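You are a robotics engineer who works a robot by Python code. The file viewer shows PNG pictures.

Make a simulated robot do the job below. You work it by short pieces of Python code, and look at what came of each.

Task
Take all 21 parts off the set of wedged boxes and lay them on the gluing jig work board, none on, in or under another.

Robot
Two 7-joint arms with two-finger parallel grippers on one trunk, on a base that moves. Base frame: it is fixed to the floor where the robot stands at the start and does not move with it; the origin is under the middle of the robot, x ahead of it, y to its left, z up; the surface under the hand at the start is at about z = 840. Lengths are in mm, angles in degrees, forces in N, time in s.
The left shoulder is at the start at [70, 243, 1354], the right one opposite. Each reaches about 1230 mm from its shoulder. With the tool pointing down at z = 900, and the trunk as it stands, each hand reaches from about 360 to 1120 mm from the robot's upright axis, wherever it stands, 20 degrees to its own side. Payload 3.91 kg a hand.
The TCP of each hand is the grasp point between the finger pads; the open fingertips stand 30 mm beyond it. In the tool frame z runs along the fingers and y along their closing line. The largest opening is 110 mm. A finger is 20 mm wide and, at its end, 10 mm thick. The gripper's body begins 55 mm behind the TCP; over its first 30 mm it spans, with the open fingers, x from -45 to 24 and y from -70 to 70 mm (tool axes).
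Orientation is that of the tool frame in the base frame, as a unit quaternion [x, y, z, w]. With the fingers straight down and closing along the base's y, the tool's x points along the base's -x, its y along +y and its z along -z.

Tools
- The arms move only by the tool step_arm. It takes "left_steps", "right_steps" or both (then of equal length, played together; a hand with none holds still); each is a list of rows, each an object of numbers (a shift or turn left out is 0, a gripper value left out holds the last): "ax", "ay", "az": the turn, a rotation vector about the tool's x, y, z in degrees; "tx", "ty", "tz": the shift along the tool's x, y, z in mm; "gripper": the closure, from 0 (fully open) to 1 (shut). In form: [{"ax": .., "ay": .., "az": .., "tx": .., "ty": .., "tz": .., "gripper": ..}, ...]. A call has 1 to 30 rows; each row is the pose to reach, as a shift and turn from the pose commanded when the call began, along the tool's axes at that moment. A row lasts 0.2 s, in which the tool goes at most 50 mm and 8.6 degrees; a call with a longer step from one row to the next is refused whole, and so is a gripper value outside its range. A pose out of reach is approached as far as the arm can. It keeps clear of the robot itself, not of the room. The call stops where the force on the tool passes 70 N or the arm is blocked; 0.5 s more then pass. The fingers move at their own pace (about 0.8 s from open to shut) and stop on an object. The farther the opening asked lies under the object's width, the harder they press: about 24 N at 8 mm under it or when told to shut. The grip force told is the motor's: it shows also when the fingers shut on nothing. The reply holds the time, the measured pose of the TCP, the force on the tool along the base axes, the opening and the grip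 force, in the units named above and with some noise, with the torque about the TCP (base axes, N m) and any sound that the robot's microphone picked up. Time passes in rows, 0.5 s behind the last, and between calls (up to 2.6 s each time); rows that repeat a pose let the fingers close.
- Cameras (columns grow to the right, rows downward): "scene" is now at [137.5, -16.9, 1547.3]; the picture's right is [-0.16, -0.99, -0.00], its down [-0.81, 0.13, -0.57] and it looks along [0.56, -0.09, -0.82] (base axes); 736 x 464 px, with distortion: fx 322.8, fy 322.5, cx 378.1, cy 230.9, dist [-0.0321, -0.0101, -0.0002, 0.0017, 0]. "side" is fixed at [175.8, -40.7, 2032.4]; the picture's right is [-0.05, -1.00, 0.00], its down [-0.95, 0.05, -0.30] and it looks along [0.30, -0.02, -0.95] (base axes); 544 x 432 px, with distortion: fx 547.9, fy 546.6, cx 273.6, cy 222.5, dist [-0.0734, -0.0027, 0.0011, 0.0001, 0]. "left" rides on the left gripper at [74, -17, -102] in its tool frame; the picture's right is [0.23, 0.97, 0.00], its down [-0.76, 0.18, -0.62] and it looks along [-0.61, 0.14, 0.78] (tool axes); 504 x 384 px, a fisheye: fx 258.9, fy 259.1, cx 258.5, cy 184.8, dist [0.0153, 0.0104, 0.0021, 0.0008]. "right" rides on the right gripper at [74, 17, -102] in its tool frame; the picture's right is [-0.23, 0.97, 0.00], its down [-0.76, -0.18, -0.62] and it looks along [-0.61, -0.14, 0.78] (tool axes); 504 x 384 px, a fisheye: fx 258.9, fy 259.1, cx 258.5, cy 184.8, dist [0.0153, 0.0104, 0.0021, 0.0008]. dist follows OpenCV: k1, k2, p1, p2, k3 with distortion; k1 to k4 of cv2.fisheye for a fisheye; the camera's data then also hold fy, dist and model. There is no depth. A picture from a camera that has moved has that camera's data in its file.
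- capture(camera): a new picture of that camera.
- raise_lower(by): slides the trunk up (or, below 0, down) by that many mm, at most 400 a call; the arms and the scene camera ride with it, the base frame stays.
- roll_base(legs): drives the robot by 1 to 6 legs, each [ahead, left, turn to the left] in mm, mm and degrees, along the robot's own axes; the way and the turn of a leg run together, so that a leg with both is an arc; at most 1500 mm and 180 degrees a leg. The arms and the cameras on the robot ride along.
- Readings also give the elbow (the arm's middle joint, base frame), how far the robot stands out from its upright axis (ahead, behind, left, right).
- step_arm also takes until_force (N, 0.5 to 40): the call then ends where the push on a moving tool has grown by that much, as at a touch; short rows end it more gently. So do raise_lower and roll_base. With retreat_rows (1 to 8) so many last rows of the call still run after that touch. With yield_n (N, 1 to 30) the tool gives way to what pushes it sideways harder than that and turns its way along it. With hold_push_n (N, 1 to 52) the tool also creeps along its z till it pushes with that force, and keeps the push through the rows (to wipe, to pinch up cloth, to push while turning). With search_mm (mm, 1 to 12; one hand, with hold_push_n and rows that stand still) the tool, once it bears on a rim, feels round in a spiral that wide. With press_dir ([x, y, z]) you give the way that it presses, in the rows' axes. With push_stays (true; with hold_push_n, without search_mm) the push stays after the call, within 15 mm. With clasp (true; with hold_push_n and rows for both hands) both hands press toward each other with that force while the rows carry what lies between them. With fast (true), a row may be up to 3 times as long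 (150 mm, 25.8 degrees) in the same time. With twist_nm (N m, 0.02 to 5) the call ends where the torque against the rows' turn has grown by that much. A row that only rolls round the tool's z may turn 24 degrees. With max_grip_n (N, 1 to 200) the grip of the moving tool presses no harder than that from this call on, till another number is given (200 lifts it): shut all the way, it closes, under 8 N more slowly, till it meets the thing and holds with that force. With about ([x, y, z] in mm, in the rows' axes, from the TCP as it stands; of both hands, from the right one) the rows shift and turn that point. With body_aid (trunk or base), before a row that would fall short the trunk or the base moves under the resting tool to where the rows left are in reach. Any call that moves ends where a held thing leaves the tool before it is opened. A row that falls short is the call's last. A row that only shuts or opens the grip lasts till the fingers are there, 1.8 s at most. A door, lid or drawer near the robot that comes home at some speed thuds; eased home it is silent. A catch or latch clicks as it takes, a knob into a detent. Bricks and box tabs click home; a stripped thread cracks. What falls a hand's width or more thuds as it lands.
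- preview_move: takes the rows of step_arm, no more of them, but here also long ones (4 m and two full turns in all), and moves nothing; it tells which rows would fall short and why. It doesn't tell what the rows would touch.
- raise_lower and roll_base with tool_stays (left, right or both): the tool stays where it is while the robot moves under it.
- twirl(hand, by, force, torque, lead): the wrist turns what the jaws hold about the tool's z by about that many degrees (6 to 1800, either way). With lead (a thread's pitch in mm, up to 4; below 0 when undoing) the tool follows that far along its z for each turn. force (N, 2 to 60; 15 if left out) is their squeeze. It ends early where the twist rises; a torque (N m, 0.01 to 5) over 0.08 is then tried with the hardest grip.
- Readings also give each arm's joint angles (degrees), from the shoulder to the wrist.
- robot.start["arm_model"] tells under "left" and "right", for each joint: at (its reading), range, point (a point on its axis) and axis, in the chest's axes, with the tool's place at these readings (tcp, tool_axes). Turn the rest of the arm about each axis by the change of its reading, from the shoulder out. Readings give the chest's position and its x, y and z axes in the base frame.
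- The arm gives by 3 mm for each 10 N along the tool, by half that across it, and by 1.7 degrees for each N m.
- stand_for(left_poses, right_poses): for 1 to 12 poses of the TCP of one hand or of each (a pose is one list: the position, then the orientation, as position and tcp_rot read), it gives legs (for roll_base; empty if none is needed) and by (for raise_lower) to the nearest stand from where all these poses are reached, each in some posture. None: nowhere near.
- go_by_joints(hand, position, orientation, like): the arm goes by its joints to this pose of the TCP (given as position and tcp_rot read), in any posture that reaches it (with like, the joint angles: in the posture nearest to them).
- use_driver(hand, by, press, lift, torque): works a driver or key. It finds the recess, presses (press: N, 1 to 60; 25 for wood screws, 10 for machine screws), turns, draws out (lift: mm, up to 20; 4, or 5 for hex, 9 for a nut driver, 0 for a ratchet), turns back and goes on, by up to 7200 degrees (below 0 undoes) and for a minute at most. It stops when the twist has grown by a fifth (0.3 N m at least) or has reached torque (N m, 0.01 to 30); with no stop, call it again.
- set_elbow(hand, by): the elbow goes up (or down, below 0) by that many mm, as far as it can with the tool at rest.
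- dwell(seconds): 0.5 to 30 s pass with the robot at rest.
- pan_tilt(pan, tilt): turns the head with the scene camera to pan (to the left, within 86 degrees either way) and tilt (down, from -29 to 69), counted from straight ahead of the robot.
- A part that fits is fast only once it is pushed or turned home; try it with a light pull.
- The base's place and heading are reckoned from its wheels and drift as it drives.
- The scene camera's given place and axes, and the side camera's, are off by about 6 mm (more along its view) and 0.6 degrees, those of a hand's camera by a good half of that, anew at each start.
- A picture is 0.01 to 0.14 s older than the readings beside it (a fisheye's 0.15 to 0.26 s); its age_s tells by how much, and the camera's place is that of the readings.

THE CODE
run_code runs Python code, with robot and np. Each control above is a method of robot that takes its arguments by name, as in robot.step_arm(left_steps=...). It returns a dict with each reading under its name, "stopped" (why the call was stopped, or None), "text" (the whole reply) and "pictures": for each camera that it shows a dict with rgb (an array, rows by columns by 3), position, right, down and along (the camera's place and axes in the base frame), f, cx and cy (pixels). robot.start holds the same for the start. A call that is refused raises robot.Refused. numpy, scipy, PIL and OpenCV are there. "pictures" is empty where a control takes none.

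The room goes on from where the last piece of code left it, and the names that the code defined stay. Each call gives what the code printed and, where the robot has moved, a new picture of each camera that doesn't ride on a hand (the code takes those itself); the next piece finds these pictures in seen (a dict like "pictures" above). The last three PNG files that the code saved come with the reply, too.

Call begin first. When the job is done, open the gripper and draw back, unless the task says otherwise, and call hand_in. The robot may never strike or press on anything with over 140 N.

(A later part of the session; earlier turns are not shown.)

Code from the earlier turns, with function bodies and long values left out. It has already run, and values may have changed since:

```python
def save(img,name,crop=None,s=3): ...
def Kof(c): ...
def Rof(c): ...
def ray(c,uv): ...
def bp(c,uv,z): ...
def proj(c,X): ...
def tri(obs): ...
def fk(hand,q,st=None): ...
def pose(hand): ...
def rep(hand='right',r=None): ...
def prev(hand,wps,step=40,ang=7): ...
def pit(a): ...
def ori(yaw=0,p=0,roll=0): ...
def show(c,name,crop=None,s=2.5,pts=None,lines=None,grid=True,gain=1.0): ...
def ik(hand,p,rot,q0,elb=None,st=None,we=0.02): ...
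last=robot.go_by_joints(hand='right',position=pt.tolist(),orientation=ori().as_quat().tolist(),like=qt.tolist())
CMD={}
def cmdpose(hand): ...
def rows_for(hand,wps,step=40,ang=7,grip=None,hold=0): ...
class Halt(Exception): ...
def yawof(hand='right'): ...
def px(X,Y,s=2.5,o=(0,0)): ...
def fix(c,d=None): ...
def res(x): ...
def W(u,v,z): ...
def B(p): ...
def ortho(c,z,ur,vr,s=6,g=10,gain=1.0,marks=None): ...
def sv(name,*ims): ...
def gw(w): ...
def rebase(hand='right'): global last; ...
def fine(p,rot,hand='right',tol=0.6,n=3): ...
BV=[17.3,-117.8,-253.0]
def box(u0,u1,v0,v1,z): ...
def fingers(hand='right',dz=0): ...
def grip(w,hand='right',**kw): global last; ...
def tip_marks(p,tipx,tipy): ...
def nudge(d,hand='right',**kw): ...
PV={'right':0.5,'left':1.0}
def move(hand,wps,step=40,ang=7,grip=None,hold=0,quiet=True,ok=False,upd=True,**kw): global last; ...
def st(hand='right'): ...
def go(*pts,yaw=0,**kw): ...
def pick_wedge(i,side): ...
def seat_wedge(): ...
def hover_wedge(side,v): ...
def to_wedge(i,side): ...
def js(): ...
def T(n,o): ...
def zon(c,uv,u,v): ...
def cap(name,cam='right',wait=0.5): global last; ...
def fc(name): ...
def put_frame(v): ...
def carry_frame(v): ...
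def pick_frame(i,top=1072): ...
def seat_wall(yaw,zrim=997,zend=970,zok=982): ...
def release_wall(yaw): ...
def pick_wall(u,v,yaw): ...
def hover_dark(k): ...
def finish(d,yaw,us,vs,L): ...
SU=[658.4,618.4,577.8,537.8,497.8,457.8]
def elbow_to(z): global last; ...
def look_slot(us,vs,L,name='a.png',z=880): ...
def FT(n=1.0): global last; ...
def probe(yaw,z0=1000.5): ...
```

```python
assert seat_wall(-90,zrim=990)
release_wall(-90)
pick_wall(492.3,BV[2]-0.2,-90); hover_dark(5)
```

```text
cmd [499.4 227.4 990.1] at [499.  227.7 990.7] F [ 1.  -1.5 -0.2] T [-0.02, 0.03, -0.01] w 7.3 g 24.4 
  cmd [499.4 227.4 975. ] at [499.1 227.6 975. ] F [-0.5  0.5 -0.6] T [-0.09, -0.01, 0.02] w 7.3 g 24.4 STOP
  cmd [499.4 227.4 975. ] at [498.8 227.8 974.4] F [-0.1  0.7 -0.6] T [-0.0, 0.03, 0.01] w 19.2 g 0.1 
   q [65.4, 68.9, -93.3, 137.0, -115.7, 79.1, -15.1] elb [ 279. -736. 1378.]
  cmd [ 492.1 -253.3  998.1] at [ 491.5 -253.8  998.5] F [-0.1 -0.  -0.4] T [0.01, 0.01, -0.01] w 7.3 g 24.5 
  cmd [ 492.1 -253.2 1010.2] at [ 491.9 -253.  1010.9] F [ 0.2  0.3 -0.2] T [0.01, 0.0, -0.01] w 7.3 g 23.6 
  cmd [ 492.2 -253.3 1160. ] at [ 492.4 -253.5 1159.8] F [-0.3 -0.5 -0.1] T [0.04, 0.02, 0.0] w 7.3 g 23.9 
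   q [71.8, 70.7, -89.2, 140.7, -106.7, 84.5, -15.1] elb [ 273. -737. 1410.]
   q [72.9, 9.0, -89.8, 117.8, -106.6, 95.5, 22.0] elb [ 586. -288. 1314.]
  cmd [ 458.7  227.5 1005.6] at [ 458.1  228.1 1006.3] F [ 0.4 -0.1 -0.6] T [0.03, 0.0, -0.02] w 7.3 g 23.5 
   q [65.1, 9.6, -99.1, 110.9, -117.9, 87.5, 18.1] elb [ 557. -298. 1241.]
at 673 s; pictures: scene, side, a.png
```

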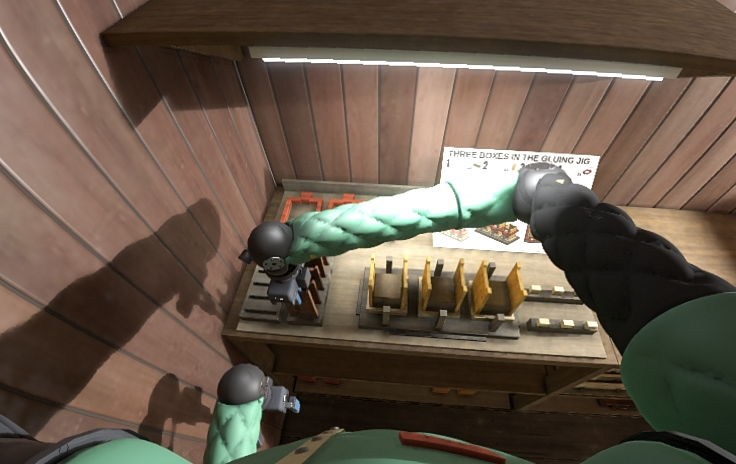

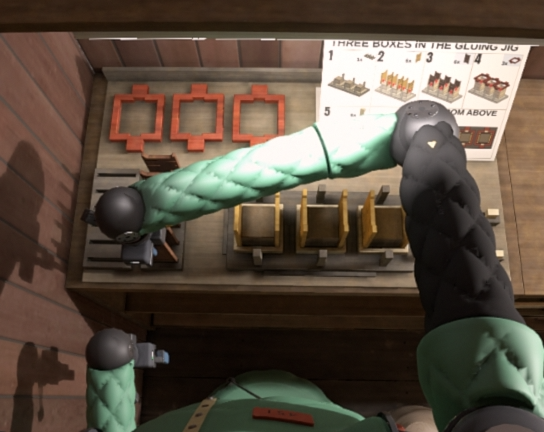

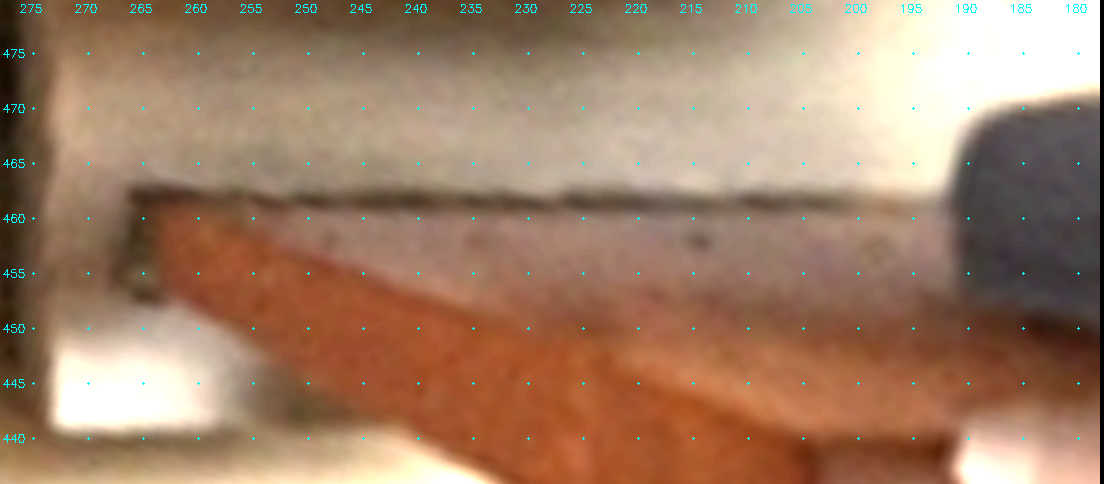

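```python
finish((0.1,1.0),-90,SU[5],228,72)
go((500,200,1110),yaw=-90,step=20); cap('k3'); show('k3','a.png',None,2.2,gain=1.5)
go((490,-120,1120),yaw=0,step=25,ang=7); js()
q=np.array(last['right_joint angles'])
for j6 in (q[5],70,45,15):
    qq=q.copy(); qq[5]=j6; pts,rr=fk('right',qq); print(j6,pts[5],pts[7],rr.apply([0,0,1]).round(2).tolist())
qa=qq.copy(); qb=qq+np.array([0,0,0,0,180,-30,180])
for t in np.linspace(0,1,7):
    pts,rr=fk('right',qa+(qb-qa)*t); print(pts[7],pts[7]+rr.apply([100,17,-102]))
```

```text
cmd [ 458.7  228.4 1005.8] at [ 458.2  227.9 1006.4] F [ 0.9 -0.5 -0.1] T [0.02, 0.01, -0.01] w 7.3 g 23.8 
  cmd [458.5 228.6 997. ] at [457.4 229.2 997.2] F [ 0.5 -0.6 -1. ] T [-0.07, 0.02, 0.01] w 7.3 g 24.1 
  cmd [458.5 228.6 974.9] at [458.  227.4 974.9] F [-0.3 -0.   1.3] T [0.02, 0.0, 0.0] w 7.3 g 23.7 STOP
  cmd [458.5 228.6 974.9] at [458.  227.3 974.5] F [0.2 0.5 0.1] T [0.0, -0.02, -0.01] w 19.2 g 0.0 
   q [82.5, 51.3, -105.4, 137.8, -109.3, 79.8, -87.0] elb [ 431. -641. 1414.]
79.8 [ 471.9 -154.5 1315.6] [ 473.2 -155.8 1125.6] [0.01, -0.01, -1.0]
70 [ 471.9 -154.5 1315.6] [ 473.8 -123.5 1128.2] [0.01, 0.16, -0.99]
45 [ 471.9 -154.5 1315.6] [ 475.   -47.2 1158.9] [0.02, 0.57, -0.82]
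15 [ 471.9 -154.5 1315.6] [ 475.6   16.8 1233.6] [0.02, 0.9, -0.43]
[ 475.6   16.8 1233.6] [ 374.7  -63.7 1296.9]
[ 459.1   24.5 1253.1] [ 435.   -41.7 1378.5]
[ 461.2   30.3 1272.7] [ 535.1  -48.2 1367.8]
[ 475.5   32.3 1280.9] [ 572.5  -73.9 1278.4]
[ 489.9   29.8 1273. ] [ 510.4  -93.8 1202.3]
[ 492.2   23.9 1253.4] [ 412.5  -89.4 1214.4]
[ 475.7   16.8 1233.6] [ 374.8  -63.7 1297. ]
at 689 s; pictures: scene, side, a.png
```

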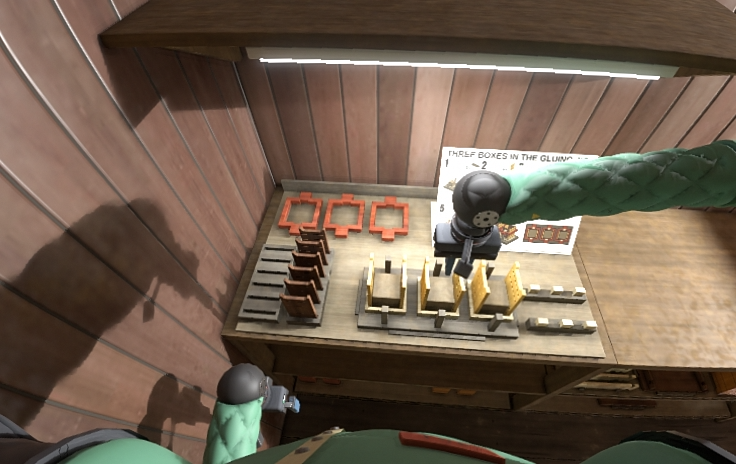

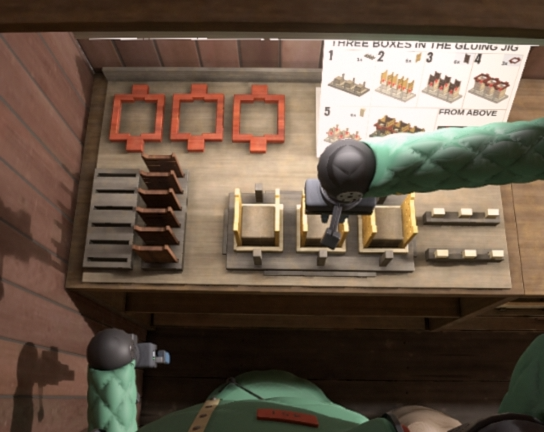

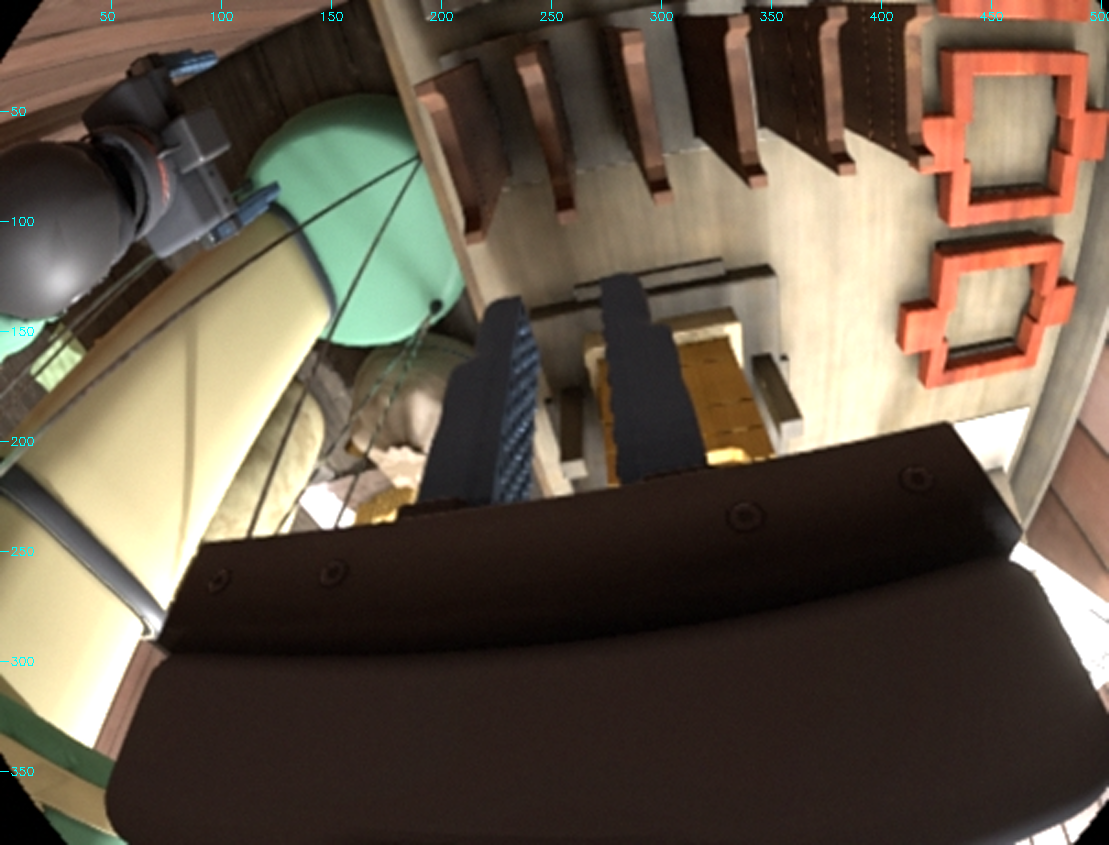

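```python
elbow_to(1300); go((480,-120,1090),yaw=0,step=15); js()
q=np.array(last['right_joint angles']); p0,r0=fk('right',q); off=pose('right')[0]-p0[7]
wps=[]
for j6 in (70,50,30,16):
    qq=q.copy(); qq[5]=j6; pts,rr=fk('right',qq); wps.append((pts[7]+off,rr))
move('right',wps,step=25,ang=7,quiet=False); js()
q=np.array(last['right_joint angles']); qb=q+np.array([0,0,0,0,180,-2*q[5],180]); print(qb)
for t in np.linspace(0,1,7):
    pts,rr=fk('right',q+(qb-q)*t); print(pts[7],pts[7]+rr.apply([100,17,-102]))
```

```text
q [60.3, 52.1, -81.3, 137.7, -113.4, 93.2, -92.4] elb [ 386. -647. 1302.]
   q [57.9, 51.9, -83.2, 137.1, -117.2, 91.7, -92.3] elb [ 378. -645. 1287.]
r p [ 490.4   28.3 1234.5] F [-0.3 -0.7  0.3] T [0.01, -0.02, -0.01] w 19.2 g 0.1 elb [ 335. -627. 1202.] stop: None
   q [41.9, 49.1, -65.5, 137.5, -109.7, 26.4, -104.0] elb [ 335. -627. 1202.]
[ 41.9  49.1 -65.5 137.5  70.3 -26.4  76. ]
[ 479.8   31.8 1238. ] [ 368.7  -52.  1274.7]
[ 459.    38.9 1278.9] [ 416.8  -59.9 1374.5]
[ 468.9   36.6 1313.5] [ 520.8  -79.6 1380.5]
[ 495.8   31.4 1323.3] [ 575.1  -84.4 1291.7]
[ 517.8   28.6 1304.3] [ 525.9  -71.1 1200.9]
[ 514.9   29.7 1268.4] [ 424.6  -56.3 1196.6]
[ 479.9   31.8 1238. ] [ 368.8  -52.  1274.7]
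at 695 s; pictures: scene, side
```

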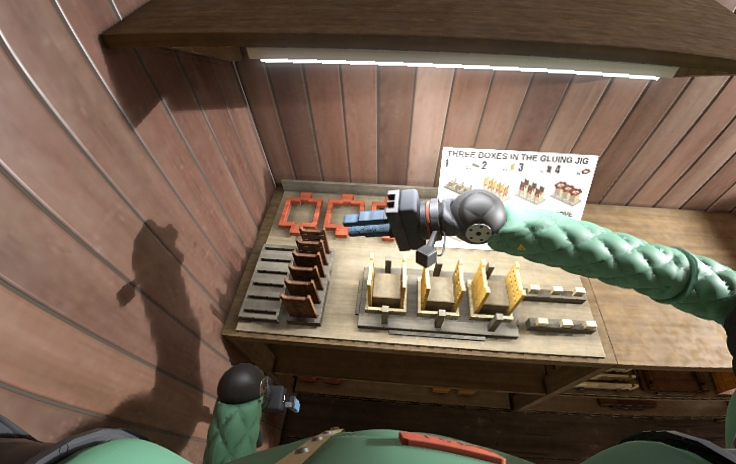

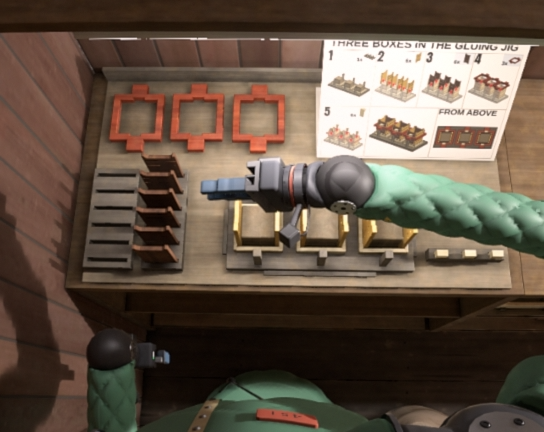

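```python
p,r_=cmdpose('right')
last=robot.go_by_joints(hand='right',position=p.tolist(),orientation=r_.as_quat().tolist(),like=qb.tolist()); rep(); js()
CMD['right']=(p,r_); PV['right']=1.0
assert last['right_joint angles'][5]<0
move('right',[wps[2],wps[1],wps[0],(W(480,-120,1090),ori())],step=25,ang=7,quiet=False); js()
```

```text
r p [ 492.1   26.8 1232.9] F [ 0.4  0.2 -0.3] T [0.01, 0.02, -0.03] w 19.2 g 0.2 elb [ 362. -639. 1248.] stop: None
   q [51.2, 51.2, -75.6, 137.4, 66.7, -20.3, 82.1] elb [ 362. -639. 1248.]
r p [ 470.8 -154.5 1087.6] F [-0.2  0.5  0.3] T [0.01, 0.02, 0.02] w 19.2 g 0.0 elb [ 400. -647. 1324.] stop: None
   q [66.3, 52.1, -92.5, 137.4, 64.3, -86.6, 90.6] elb [ 400. -647. 1324.]
at 704 s; pictures: scene, side
```

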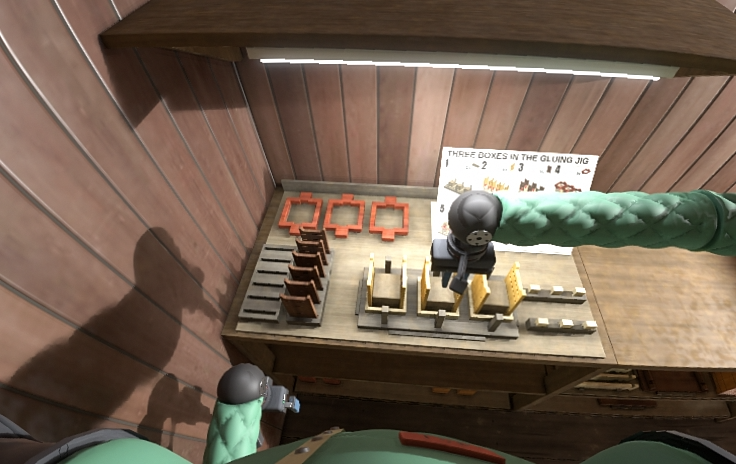

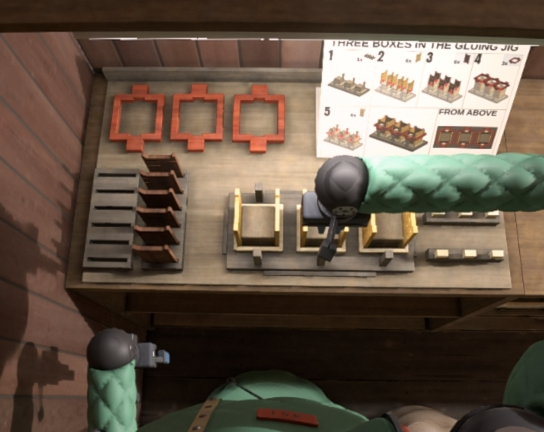

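```python
elbow_to(1270)
go((531.8,57.6,1075),step=25,grip=gw(28)); js()
go((531.8,57.6,1060),step=8); go((531.8,57.6,1045),step=8); cap('d1'); st()
show(fc('d1'),'a.png',(140,20,380,220),4.5,gain=1.3,lines=box(506,557,53.6,61.6,1003)+fingers(dz=12))
sv('b.png',ortho(fc('d1'),1015,(470,595),(-45,80),6))
```

```text
q [57.3, 51.8, -82.7, 137.3, 62.7, -92.0, 87.9] elb [ 379. -643. 1280.]
   q [59.1, 29.7, -82.8, 122.5, 62.8, -96.7, 93.6] elb [ 492. -479. 1230.]
  cmd [ 531.7   57.7 1045. ] at [ 531.3   58.1 1044.3] F [ 0.2 -0.1  1. ] T [-0.02, -0.0, 0.0] w 28.3 g 0.1
at 710 s; pictures: scene, side, a.png, b.png
```

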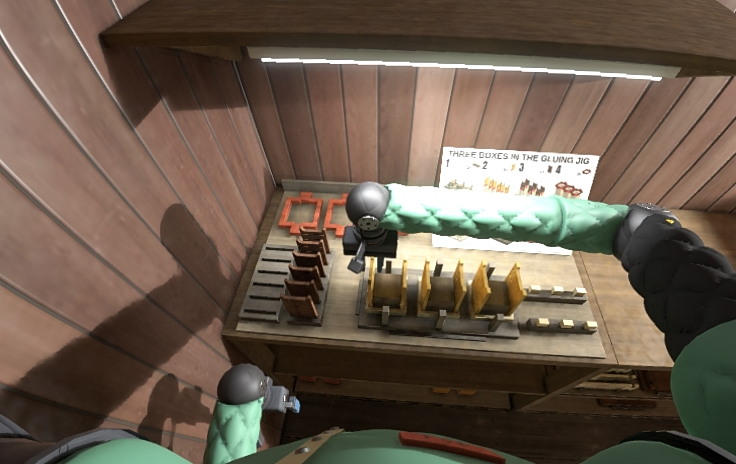

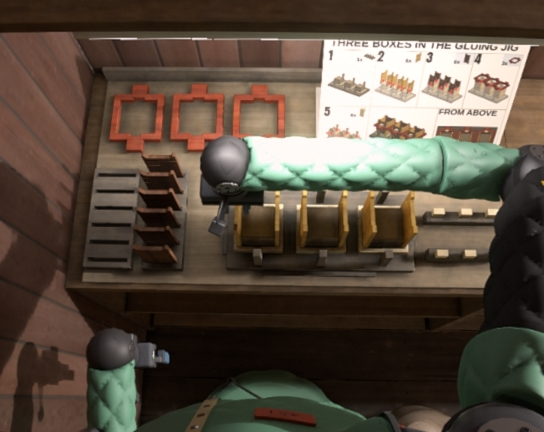

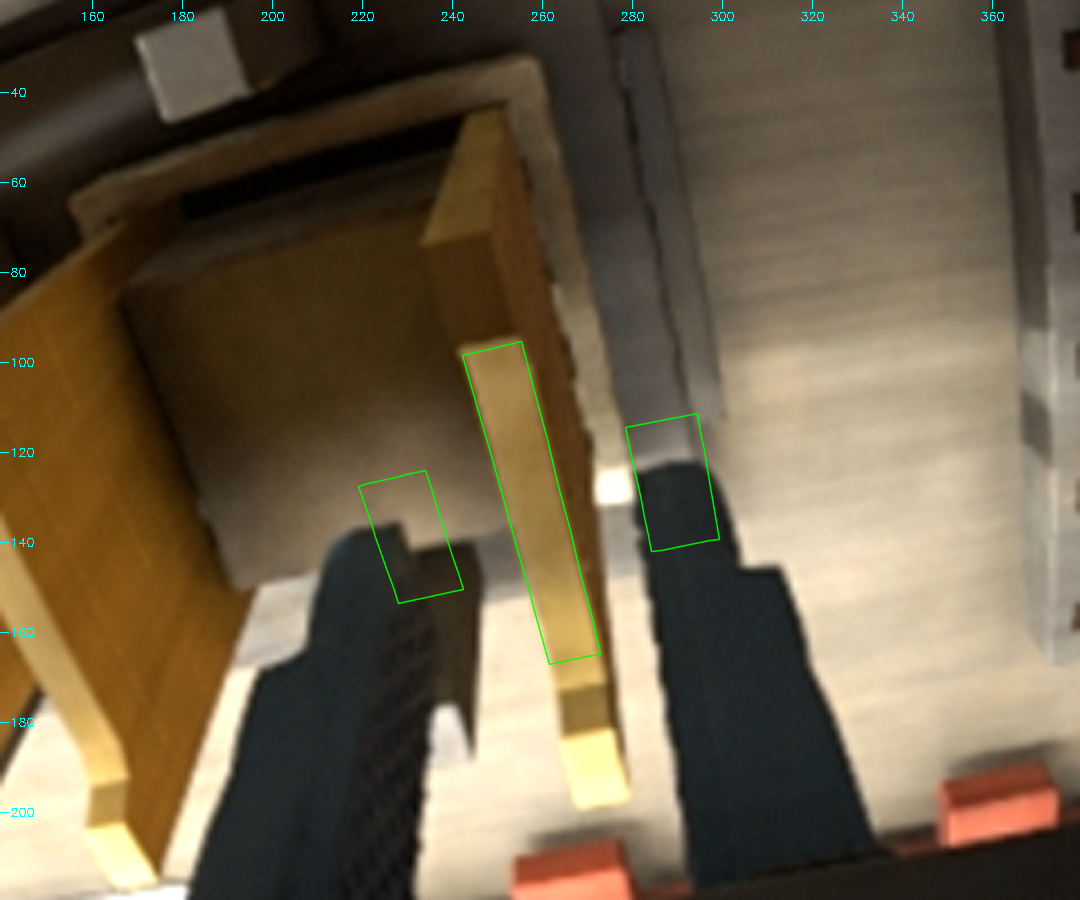

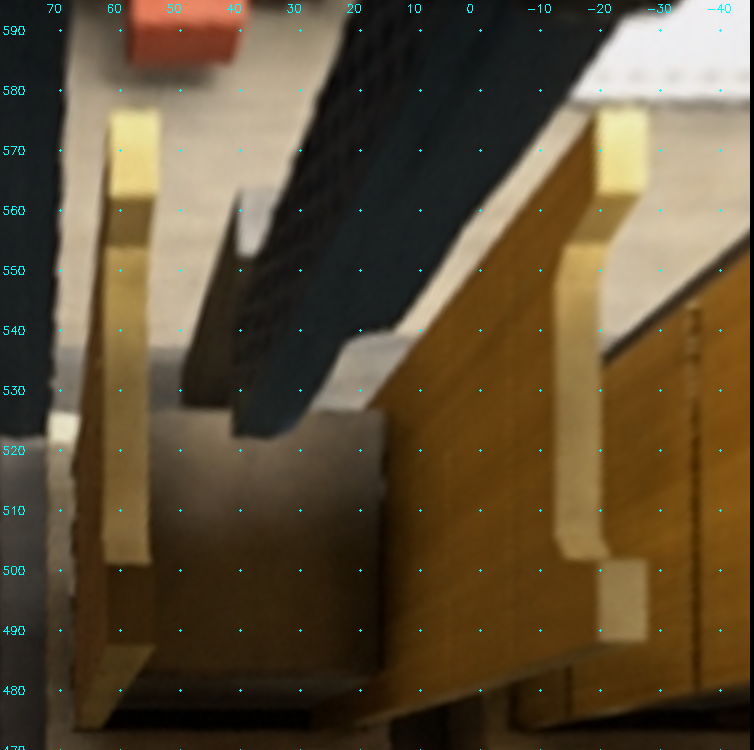

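```python
YU=[656.6-40*k for k in range(6)]; YV=345.5
def hover_yel(k,du=0.0,dv=0.0):
    b=B(cmdpose('right')[0]); us=YU[k]+du; vs=YV+dv; um=min(us,560)
    if b[1]<100: go((531.8,100,1160),yaw=0,step=25)
    if last['right_elbow'][2]>1310: elbow_to(1280)
    go((531.8,200,1160),yaw=90,step=25,ang=7); js()
    go((um,vs-25,1160),yaw=90,step=20); go((um,vs,1150),yaw=90,step=10); js()
    if us>560: go((um,vs,1075),(us,vs,1045),yaw=90,step=15)
    else: go((us,vs,1045),yaw=90,step=15)
    go((us,vs,1013),yaw=90,step=8,until_force=4); go((us,vs,1005.5),yaw=90,step=3,until_force=2.5,ok=True); st(); js()
    look_slot(YU[k],345,90)
def look_slot(us,vs,L,name='a.png',z=880):
    cap('s'); im=ortho(fc('s'),z,(us-22,us+22),(vs-L/2-14,vs+L/2+14),11,g=5,gain=1)
    m=np.median(im[:,-300:]); sv(name,ortho(fc('s'),z,(us-22,us+22),(vs-L/2-14,vs+L/2+14),11,g=5,gain=min(6,110/max(m,5))))
pick_wall(531.8,57.7,0)
hover_yel(0)
show('s','b.png',(150,0,400,220),4,gain=1.6)
```

```text
q [59.4, 29.5, -83.1, 122.6, 62.5, -96.6, 94.0] elb [ 494. -476. 1225.]
  cmd [531.8  57.8 998. ] at [532.   57.8 997.8] F [-0.1  0.8  0.3] T [-0.0, 0.01, 0.0] w 7.5 g 24.1 
  cmd [ 531.7   57.8 1010. ] at [ 531.2   58.  1009.8] F [ 0.7  0.4 -0.3] T [0.04, -0.03, -0.01] w 7.5 g 24.2 
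  cmd [ 532.2   57.9 1159.8] at [ 534.    58.8 1159. ] F [ 0.  -0.6  0.1] T [-0.01, 0.03, -0.03] w 7.5 g 23.8 
   q [65.5, 29.2, -79.9, 125.6, 70.8, -100.2, 96.9] elb [ 520. -474. 1278.]
   q [74.3, 13.9, -88.8, 113.9, 75.0, -93.9, 13.4] elb [ 583. -336. 1330.]
   q [74.7, -0.8, -88.8, 95.4, 74.9, -92.9, 9.7] elb [ 592. -200. 1330.]
  cmd [ 656.6  345.5 1008.1] at [ 655.5  345.9 1008.1] F [ 0.4 -0.2 -0.3] T [0.04, -0.01, 0.01] w 7.5 g 23.8 STOP
   q [69.0, -1.7, -94.1, 78.7, 69.6, -82.7, -3.5] elb [ 572. -191. 1278.]
at 740 s; pictures: scene, side, a.png, b.png
```

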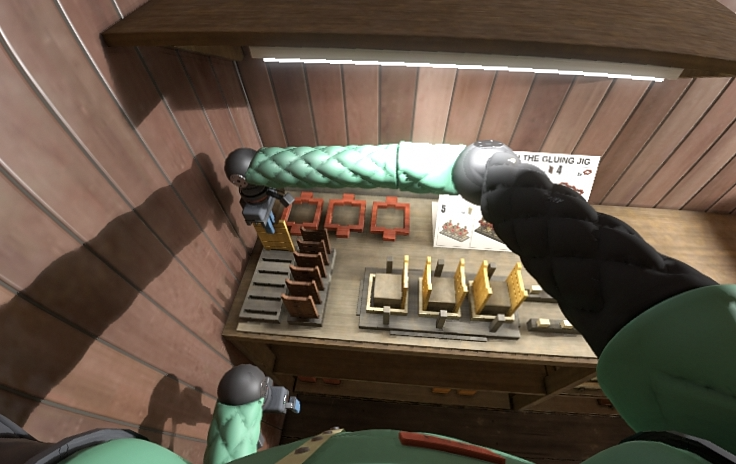

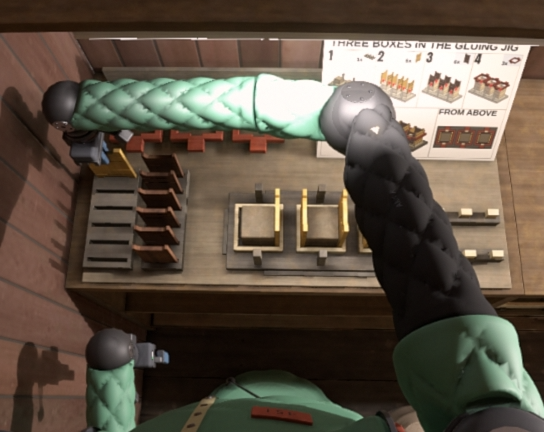

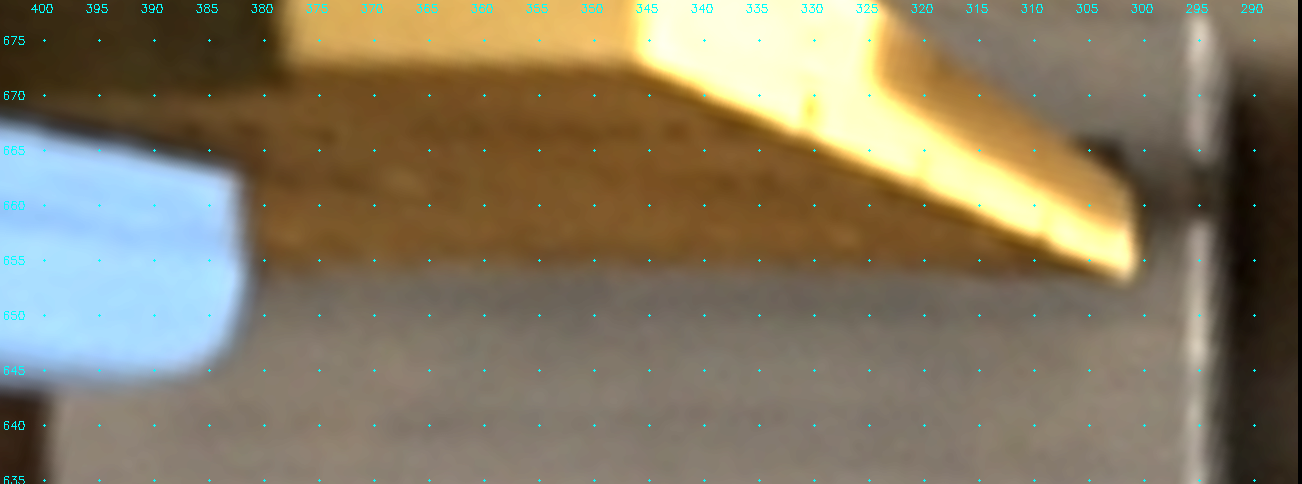

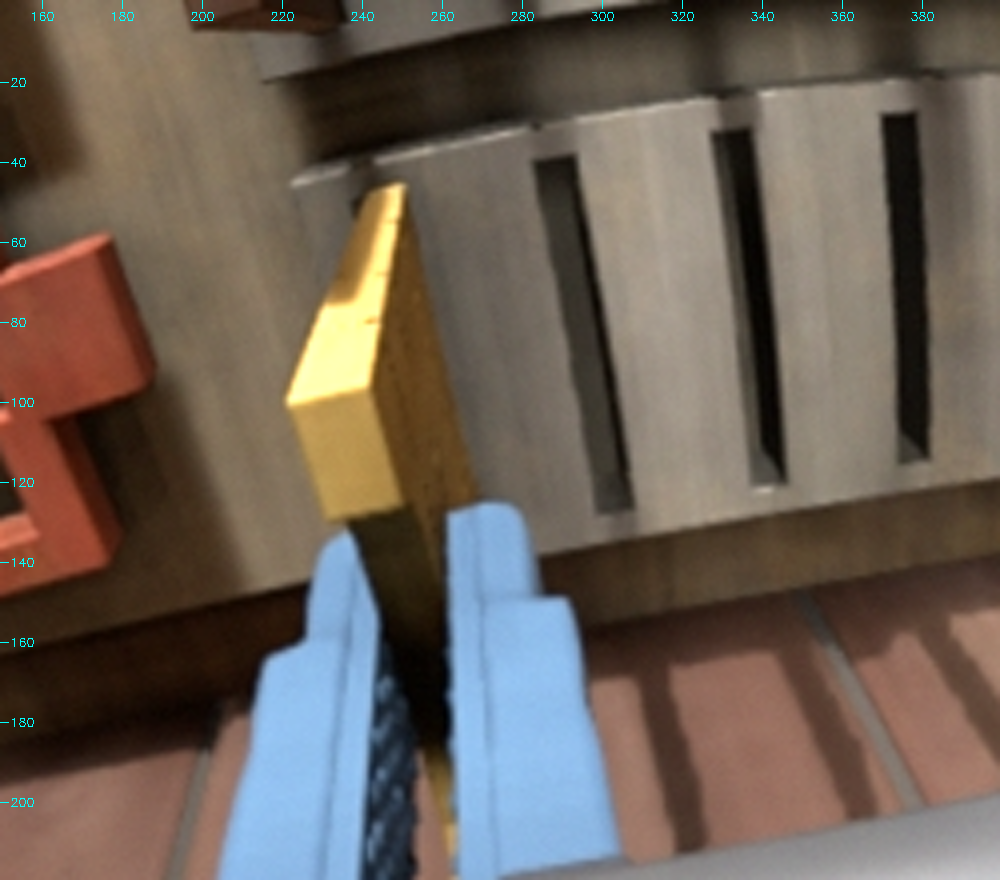

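```python
sv('a.png',ortho(fc('s'),882,(560,680),(280,410),9,g=5,gain=1.6))
nudge((0,0,4))
```

```text
cmd [ 656.5  345.4 1012.1] at [ 655.8  345.  1011.8] F [-0.6  0.7 -0.2] T [0.01, 0.02, 0.02] w 7.5 g 24.3
at 740 s; pictures: scene, side, a.png
```

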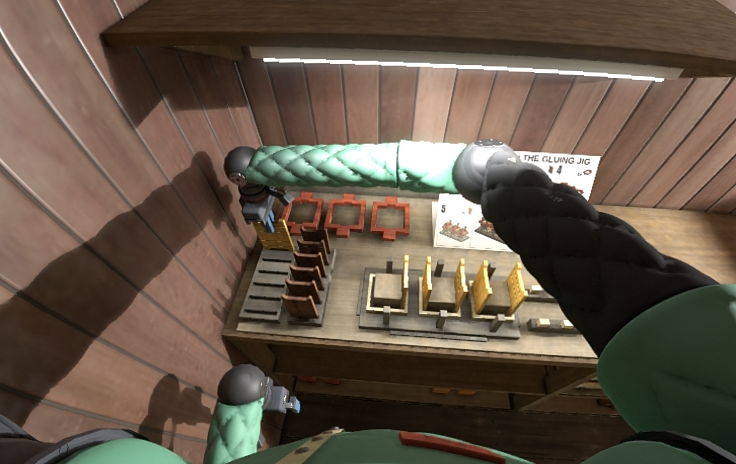

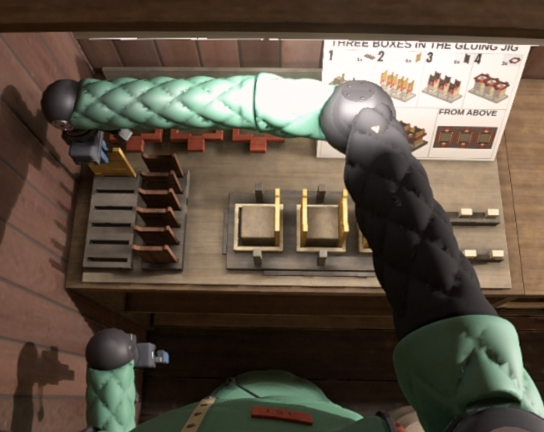

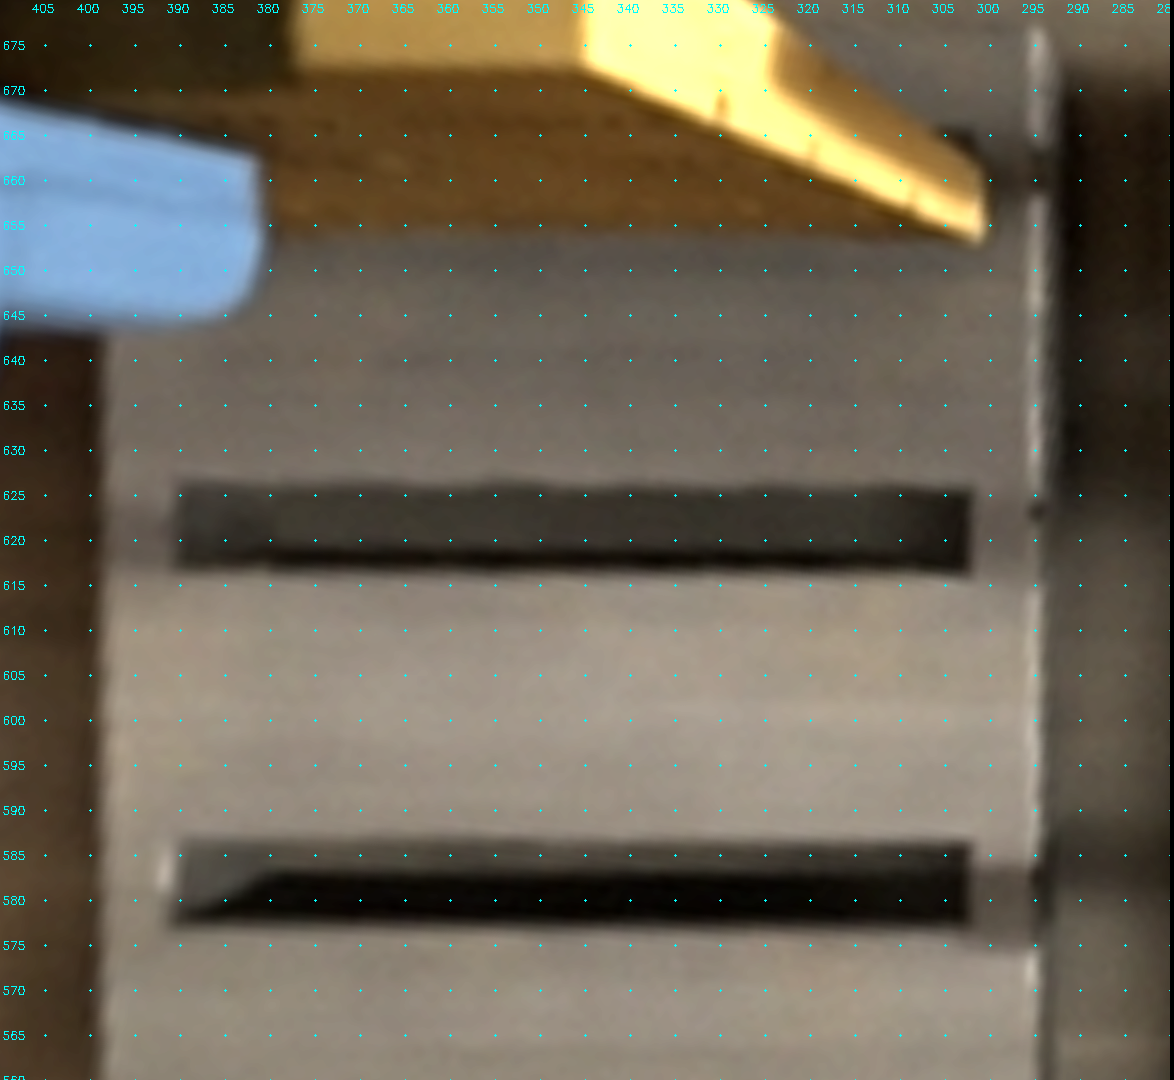

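```python
nudge((3.6,2.1,-1.5),until_force=2.5)
look_slot(661,346,90)
```

```text
cmd [ 660.2  347.6 1010.6] at [ 661.   347.7 1011.1] F [ 0.7 -0.5 -1.2] T [0.01, 0.0, -0.01] w 7.5 g 24.1
at 742 s; pictures: scene, side, a.png
```

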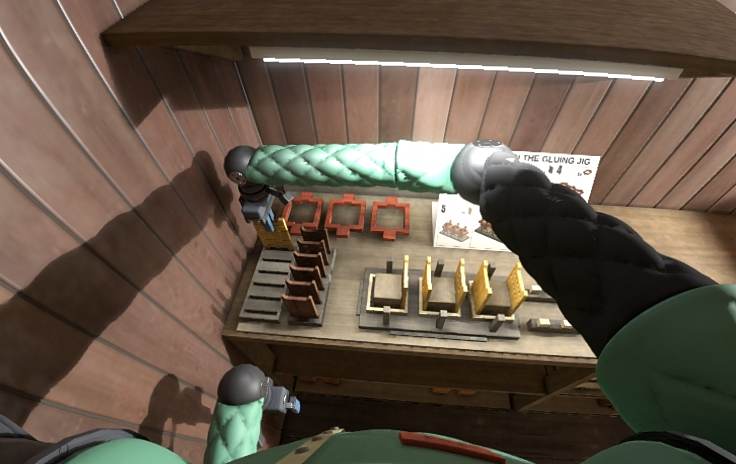

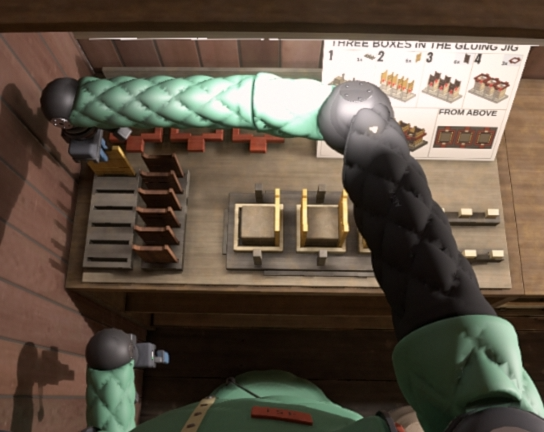

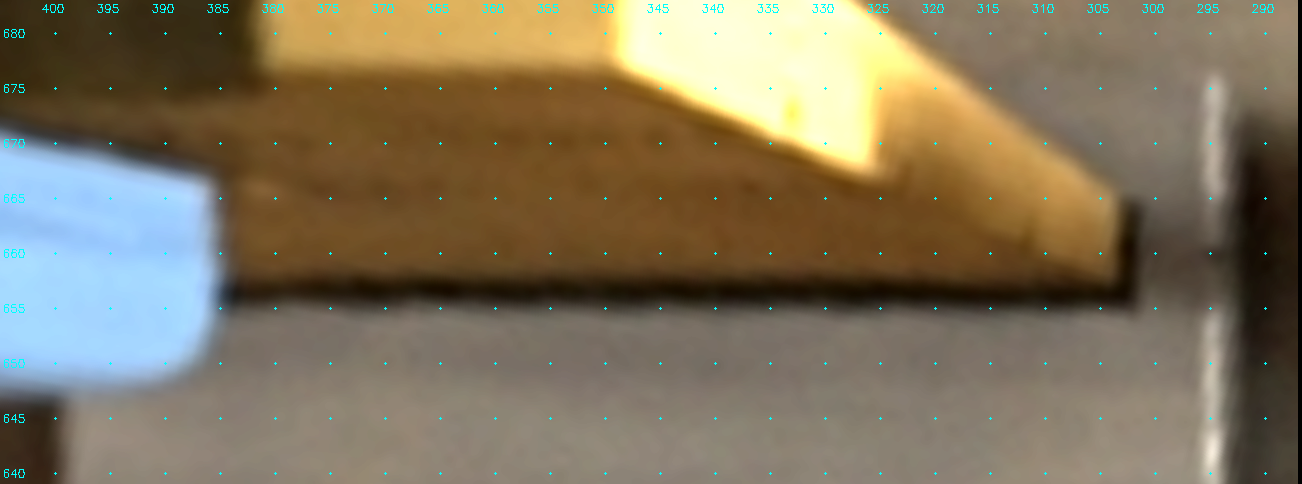

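```python
nudge((-1.0,-0.5,0))
ok=seat_wall(90,zrim=1000,zend=970,zok=990); print(ok)
look_slot(661,346,90)
```

```text
cmd [ 659.3  347.1 1010.7] at [ 659.6  347.1 1011. ] F [-0.4 -0.2 -0.3] T [-0.01, 0.02, -0.04] w 7.5 g 23.6 
  cmd [ 659.3  347.1 1000.1] at [ 659.2  347.3 1001. ] F [ 0.9 -0.6 -0.7] T [0.06, -0.08, -0.05] w 7.5 g 24.0 
  cmd [659.3 347.1 982.2] at [658.1 347.8 982.2] F [-0.1 -0.6 -0.3] T [-0.01, -0.02, -0.03] w 7.5 g 24.0 STOP
True
at 748 s; pictures: scene, side, a.png
```

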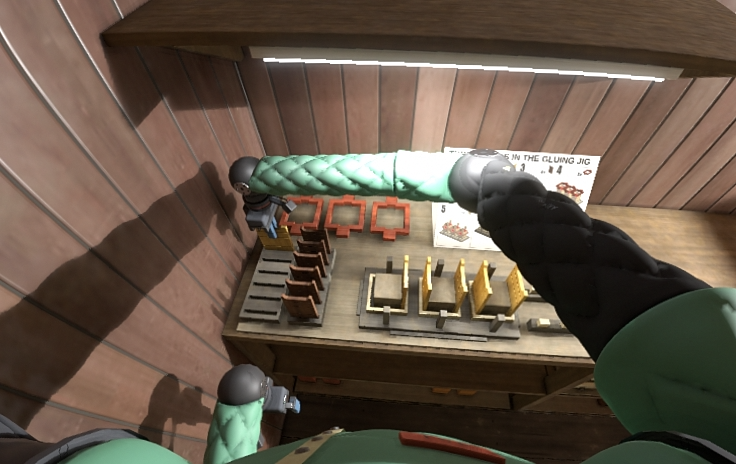

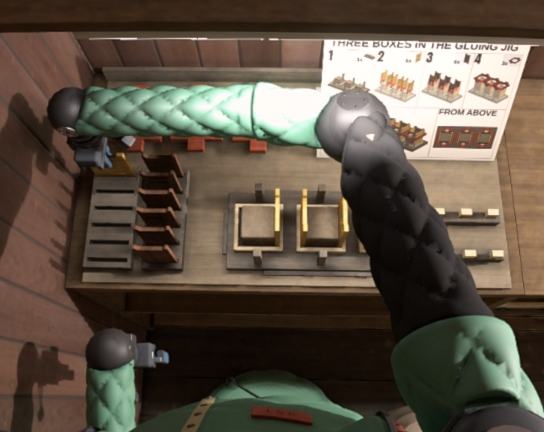

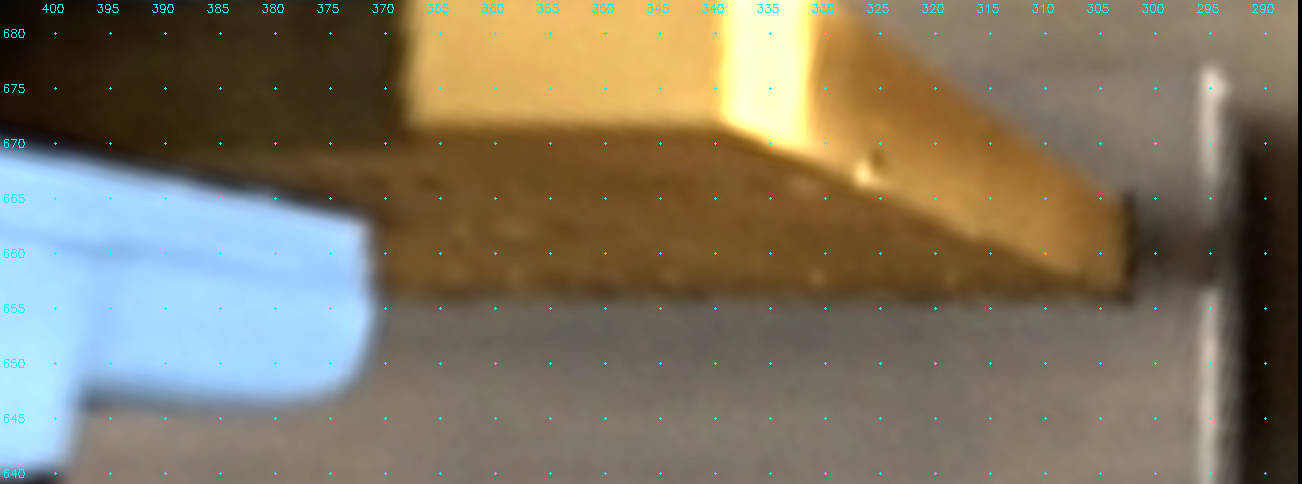

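```python
YU=[659.4-40*k for k in range(6)]; YV=347.1
def hover_yel(k):
    b=B(cmdpose('right')[0]); us=YU[k]; vs=YV; um=min(us,560)
    if b[1]<100: go((531.8,100,1162),yaw=0,step=25)
    if last['right_elbow'][2]>1290: elbow_to(1265)
    go((531.8,200,1162),yaw=90,step=25,ang=7); js()
    go((um,vs-25,1160),yaw=90,step=20); go((um,vs,1150),yaw=90,step=10); js()
    if us>560: go((um,vs,1075),(us,vs,1045),yaw=90,step=15)
    else: go((us,vs,1045),yaw=90,step=15)
    go((us,vs,1018),yaw=90,step=8,until_force=4); go((us,vs,1011),yaw=90,step=3,until_force=2.5,ok=True); st(); js()
    look_slot(YU[k]+1,346,90)
def leave_yel():
    release_wall(90); b=B(cmdpose('right')[0]); go((min(b[0],570),230,1085),yaw=90,step=20)
    go((531.8,120,1085),yaw=0,step=20,ang=7)
    if last['right_elbow'][2]>1265: elbow_to(1235)
def finish_yel(d,k):
    nudge((d[0],d[1],0))
    if not seat_wall(90,zrim=1000,zend=974,zok=986):
        look_slot(YU[k]+1,346,90); raise Halt('rim')
    leave_yel()
YP=[BV[0]+40.3,BV[0]-40.2,BV[1]+40.3,BV[1]-40.2,BV[2]+40.2,BV[2]-40.3]
leave_yel()
pick_wall(531.8,YP[1],0); hover_yel(1)
```

```text
cmd [659.3 347.1 982.2] at [658.1 347.8 982.6] F [ 0.9 -0.2  0.3] T [-0.01, 0.03, 0.0] w 19.3 g 0.1 
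   q [57.9, 39.1, -81.7, 127.1, 62.7, -94.8, 89.0] elb [ 448. -554. 1243.]
  cmd [531.7 -22.9 998. ] at [531.  -22.6 997.7] F [-0.4 -0.2 -0.4] T [-0.05, -0.01, 0.01] w 7.1 g 24.1 
  cmd [ 531.6  -22.9 1010.1] at [ 531.   -22.9 1010.4] F [-1.1 -0.2  0.8] T [-0.0, 0.04, -0.02] w 7.1 g 24.1 
  cmd [ 531.8  -22.8 1160. ] at [ 532.6  -22.3 1160. ] F [-0.6 -0.4  0.2] T [-0.01, 0.03, 0.01] w 7.1 g 24.1 
   q [62.7, 38.7, -76.9, 130.6, 70.5, -100.0, 91.8] elb [ 470. -550. 1279.]
   q [75.1, 14.1, -89.5, 114.0, 75.3, -92.8, 13.7] elb [ 584. -342. 1340.]
   q [75.5, -0.9, -90.1, 95.2, 75.3, -91.2, 10.3] elb [ 592. -198. 1340.]
  cmd [ 619.4  347.  1011. ] at [ 619.7  346.5 1010.8] F [-0.3 -0.  -0.6] T [-0.02, 0.02, -0.02] w 7.1 g 24.2 
   q [69.1, -1.5, -95.3, 82.8, 69.5, -83.3, 1.0] elb [ 573. -190. 1278.]
at 791 s; pictures: scene, side, a.png
```

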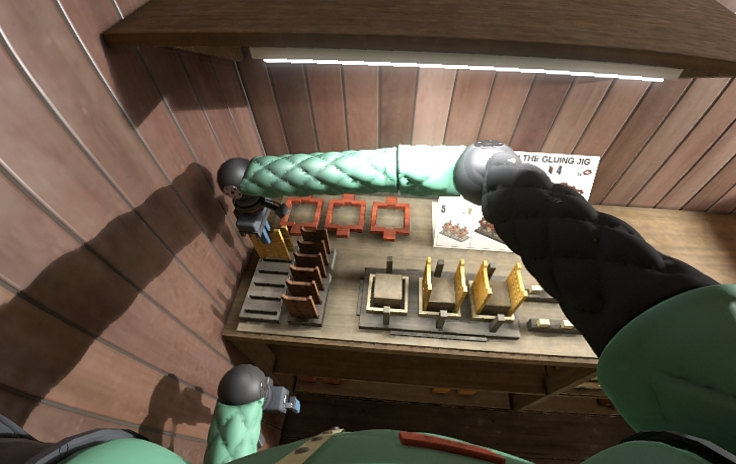

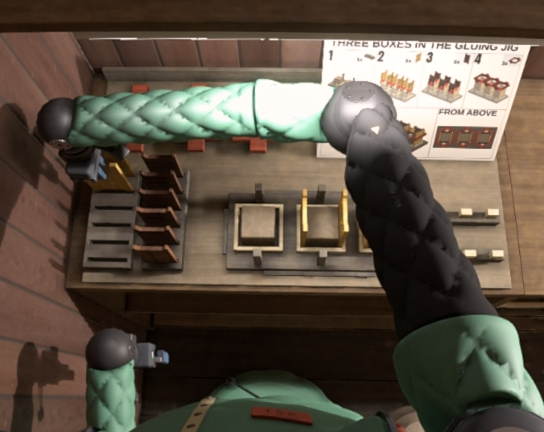

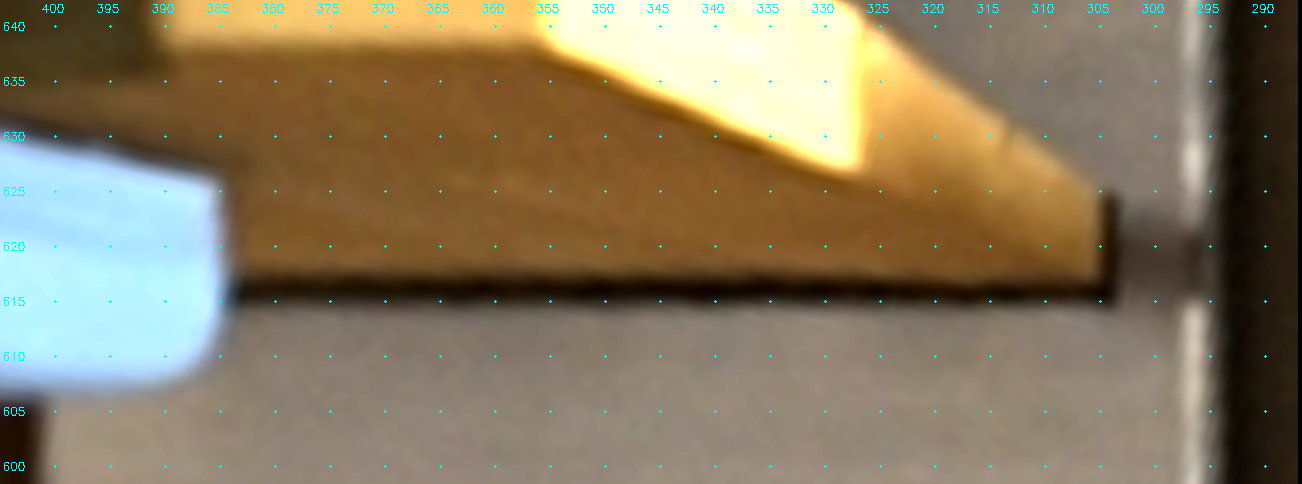

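```python
def hover_yel(k):
    b=B(cmdpose('right')[0]); us=YU[k]; vs=YV; um=min(us,560)
    if b[1]<-60:
        go((531.8,-40,1162),yaw=0,step=25)
        if last['right_elbow'][2]>1290: elbow_to(1260)
    go((531.8,100,1162),yaw=0,step=25)
    if last['right_elbow'][2]>1270: elbow_to(1245)
    go((531.8,200,1162),yaw=90,step=25,ang=7); js()
    if last['right_elbow'][2]>1310: elbow_to(1280)
    go((um,vs-25,1160),yaw=90,step=20); go((um,vs,1150),yaw=90,step=10); js()
    if us>560: go((um,vs,1075),(us,vs,1045),yaw=90,step=15)
    else: go((us,vs,1045),yaw=90,step=15)
    go((us,vs,1018),yaw=90,step=8,until_force=4); go((us,vs,1011),yaw=90,step=3,until_force=2.5,ok=True); st(); js()
    look_slot(YU[k]+1,346,90)
finish_yel((-0.8,-0.3),1)
YU=[658.8-40*k for k in range(6)]
pick_wall(531.8,YP[2],0); hover_yel(2)
```

```text
cmd [ 618.8  346.7 1011. ] at [ 619.7  346.5 1010.9] F [0.3 0.  0. ] T [0.01, -0.01, -0.03] w 7.1 g 23.7 
  cmd [ 618.9  346.7 1000.1] at [ 619.4  346.7 1000.7] F [ 0.2  0.4 -0.7] T [-0.0, 0.04, 0.01] w 7.1 g 24.1 
  cmd [618.9 346.7 975.6] at [619.2 345.7 975.6] F [-1.2 -0.2 -0.4] T [0.02, -0.01, -0.02] w 7.1 g 23.6 STOP
  cmd [618.9 346.7 975.6] at [619.  345.7 975.2] F [-0.   0.4  0.7] T [0.04, 0.0, -0.01] w 19.4 g 0.0 
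   q [59.7, 45.8, -83.4, 129.6, 63.9, -91.3, 86.3] elb [ 417. -606. 1274.]
  cmd [531.9 -77.4 997.8] at [531.1 -78.  998.4] F [-1.5  0.3  3.2] T [0.03, 0.04, -0.01] w 7.3 g 23.6 
  cmd [ 532.   -77.3 1010. ] at [ 532.2  -76.7 1010.2] F [-0.2 -0.6  0.4] T [0.03, -0.02, 0.01] w 7.3 g 23.8 
  cmd [ 531.6  -77.5 1160.1] at [ 530.3  -78.3 1160.4] F [-0.2 -0.7  0.6] T [-0.03, 0.02, 0.02] w 7.3 g 24.4 
   q [64.9, 45.9, -78.9, 133.2, 72.3, -96.6, 88.7] elb [ 438. -604. 1308.]
   q [59.9, 40.1, -73.5, 131.5, 70.2, -102.0, 90.0] elb [ 451. -566. 1263.]
   q [62.1, 23.7, -76.3, 122.8, 68.7, -104.6, 97.3] elb [ 523. -430. 1238.]
   q [74.1, 13.9, -88.0, 114.0, 74.9, -94.6, 13.6] elb [ 585. -339. 1326.]
   q [68.7, 13.5, -83.0, 114.0, 71.4, -100.0, 11.9] elb [ 566. -333. 1282.]
   q [69.4, -1.3, -83.8, 95.2, 69.7, -98.2, 8.3] elb [ 578. -193. 1286.]
  cmd [ 578.8  347.1 1011. ] at [ 578.8  346.9 1011. ] F [-0.8 -0.2  0.3] T [-0.01, -0.01, -0.01] w 7.3 g 23.7 
   q [63.0, -1.1, -90.1, 87.3, 62.5, -89.3, 2.6] elb [ 552. -194. 1229.]
at 844 s; pictures: scene, side, a.png
```

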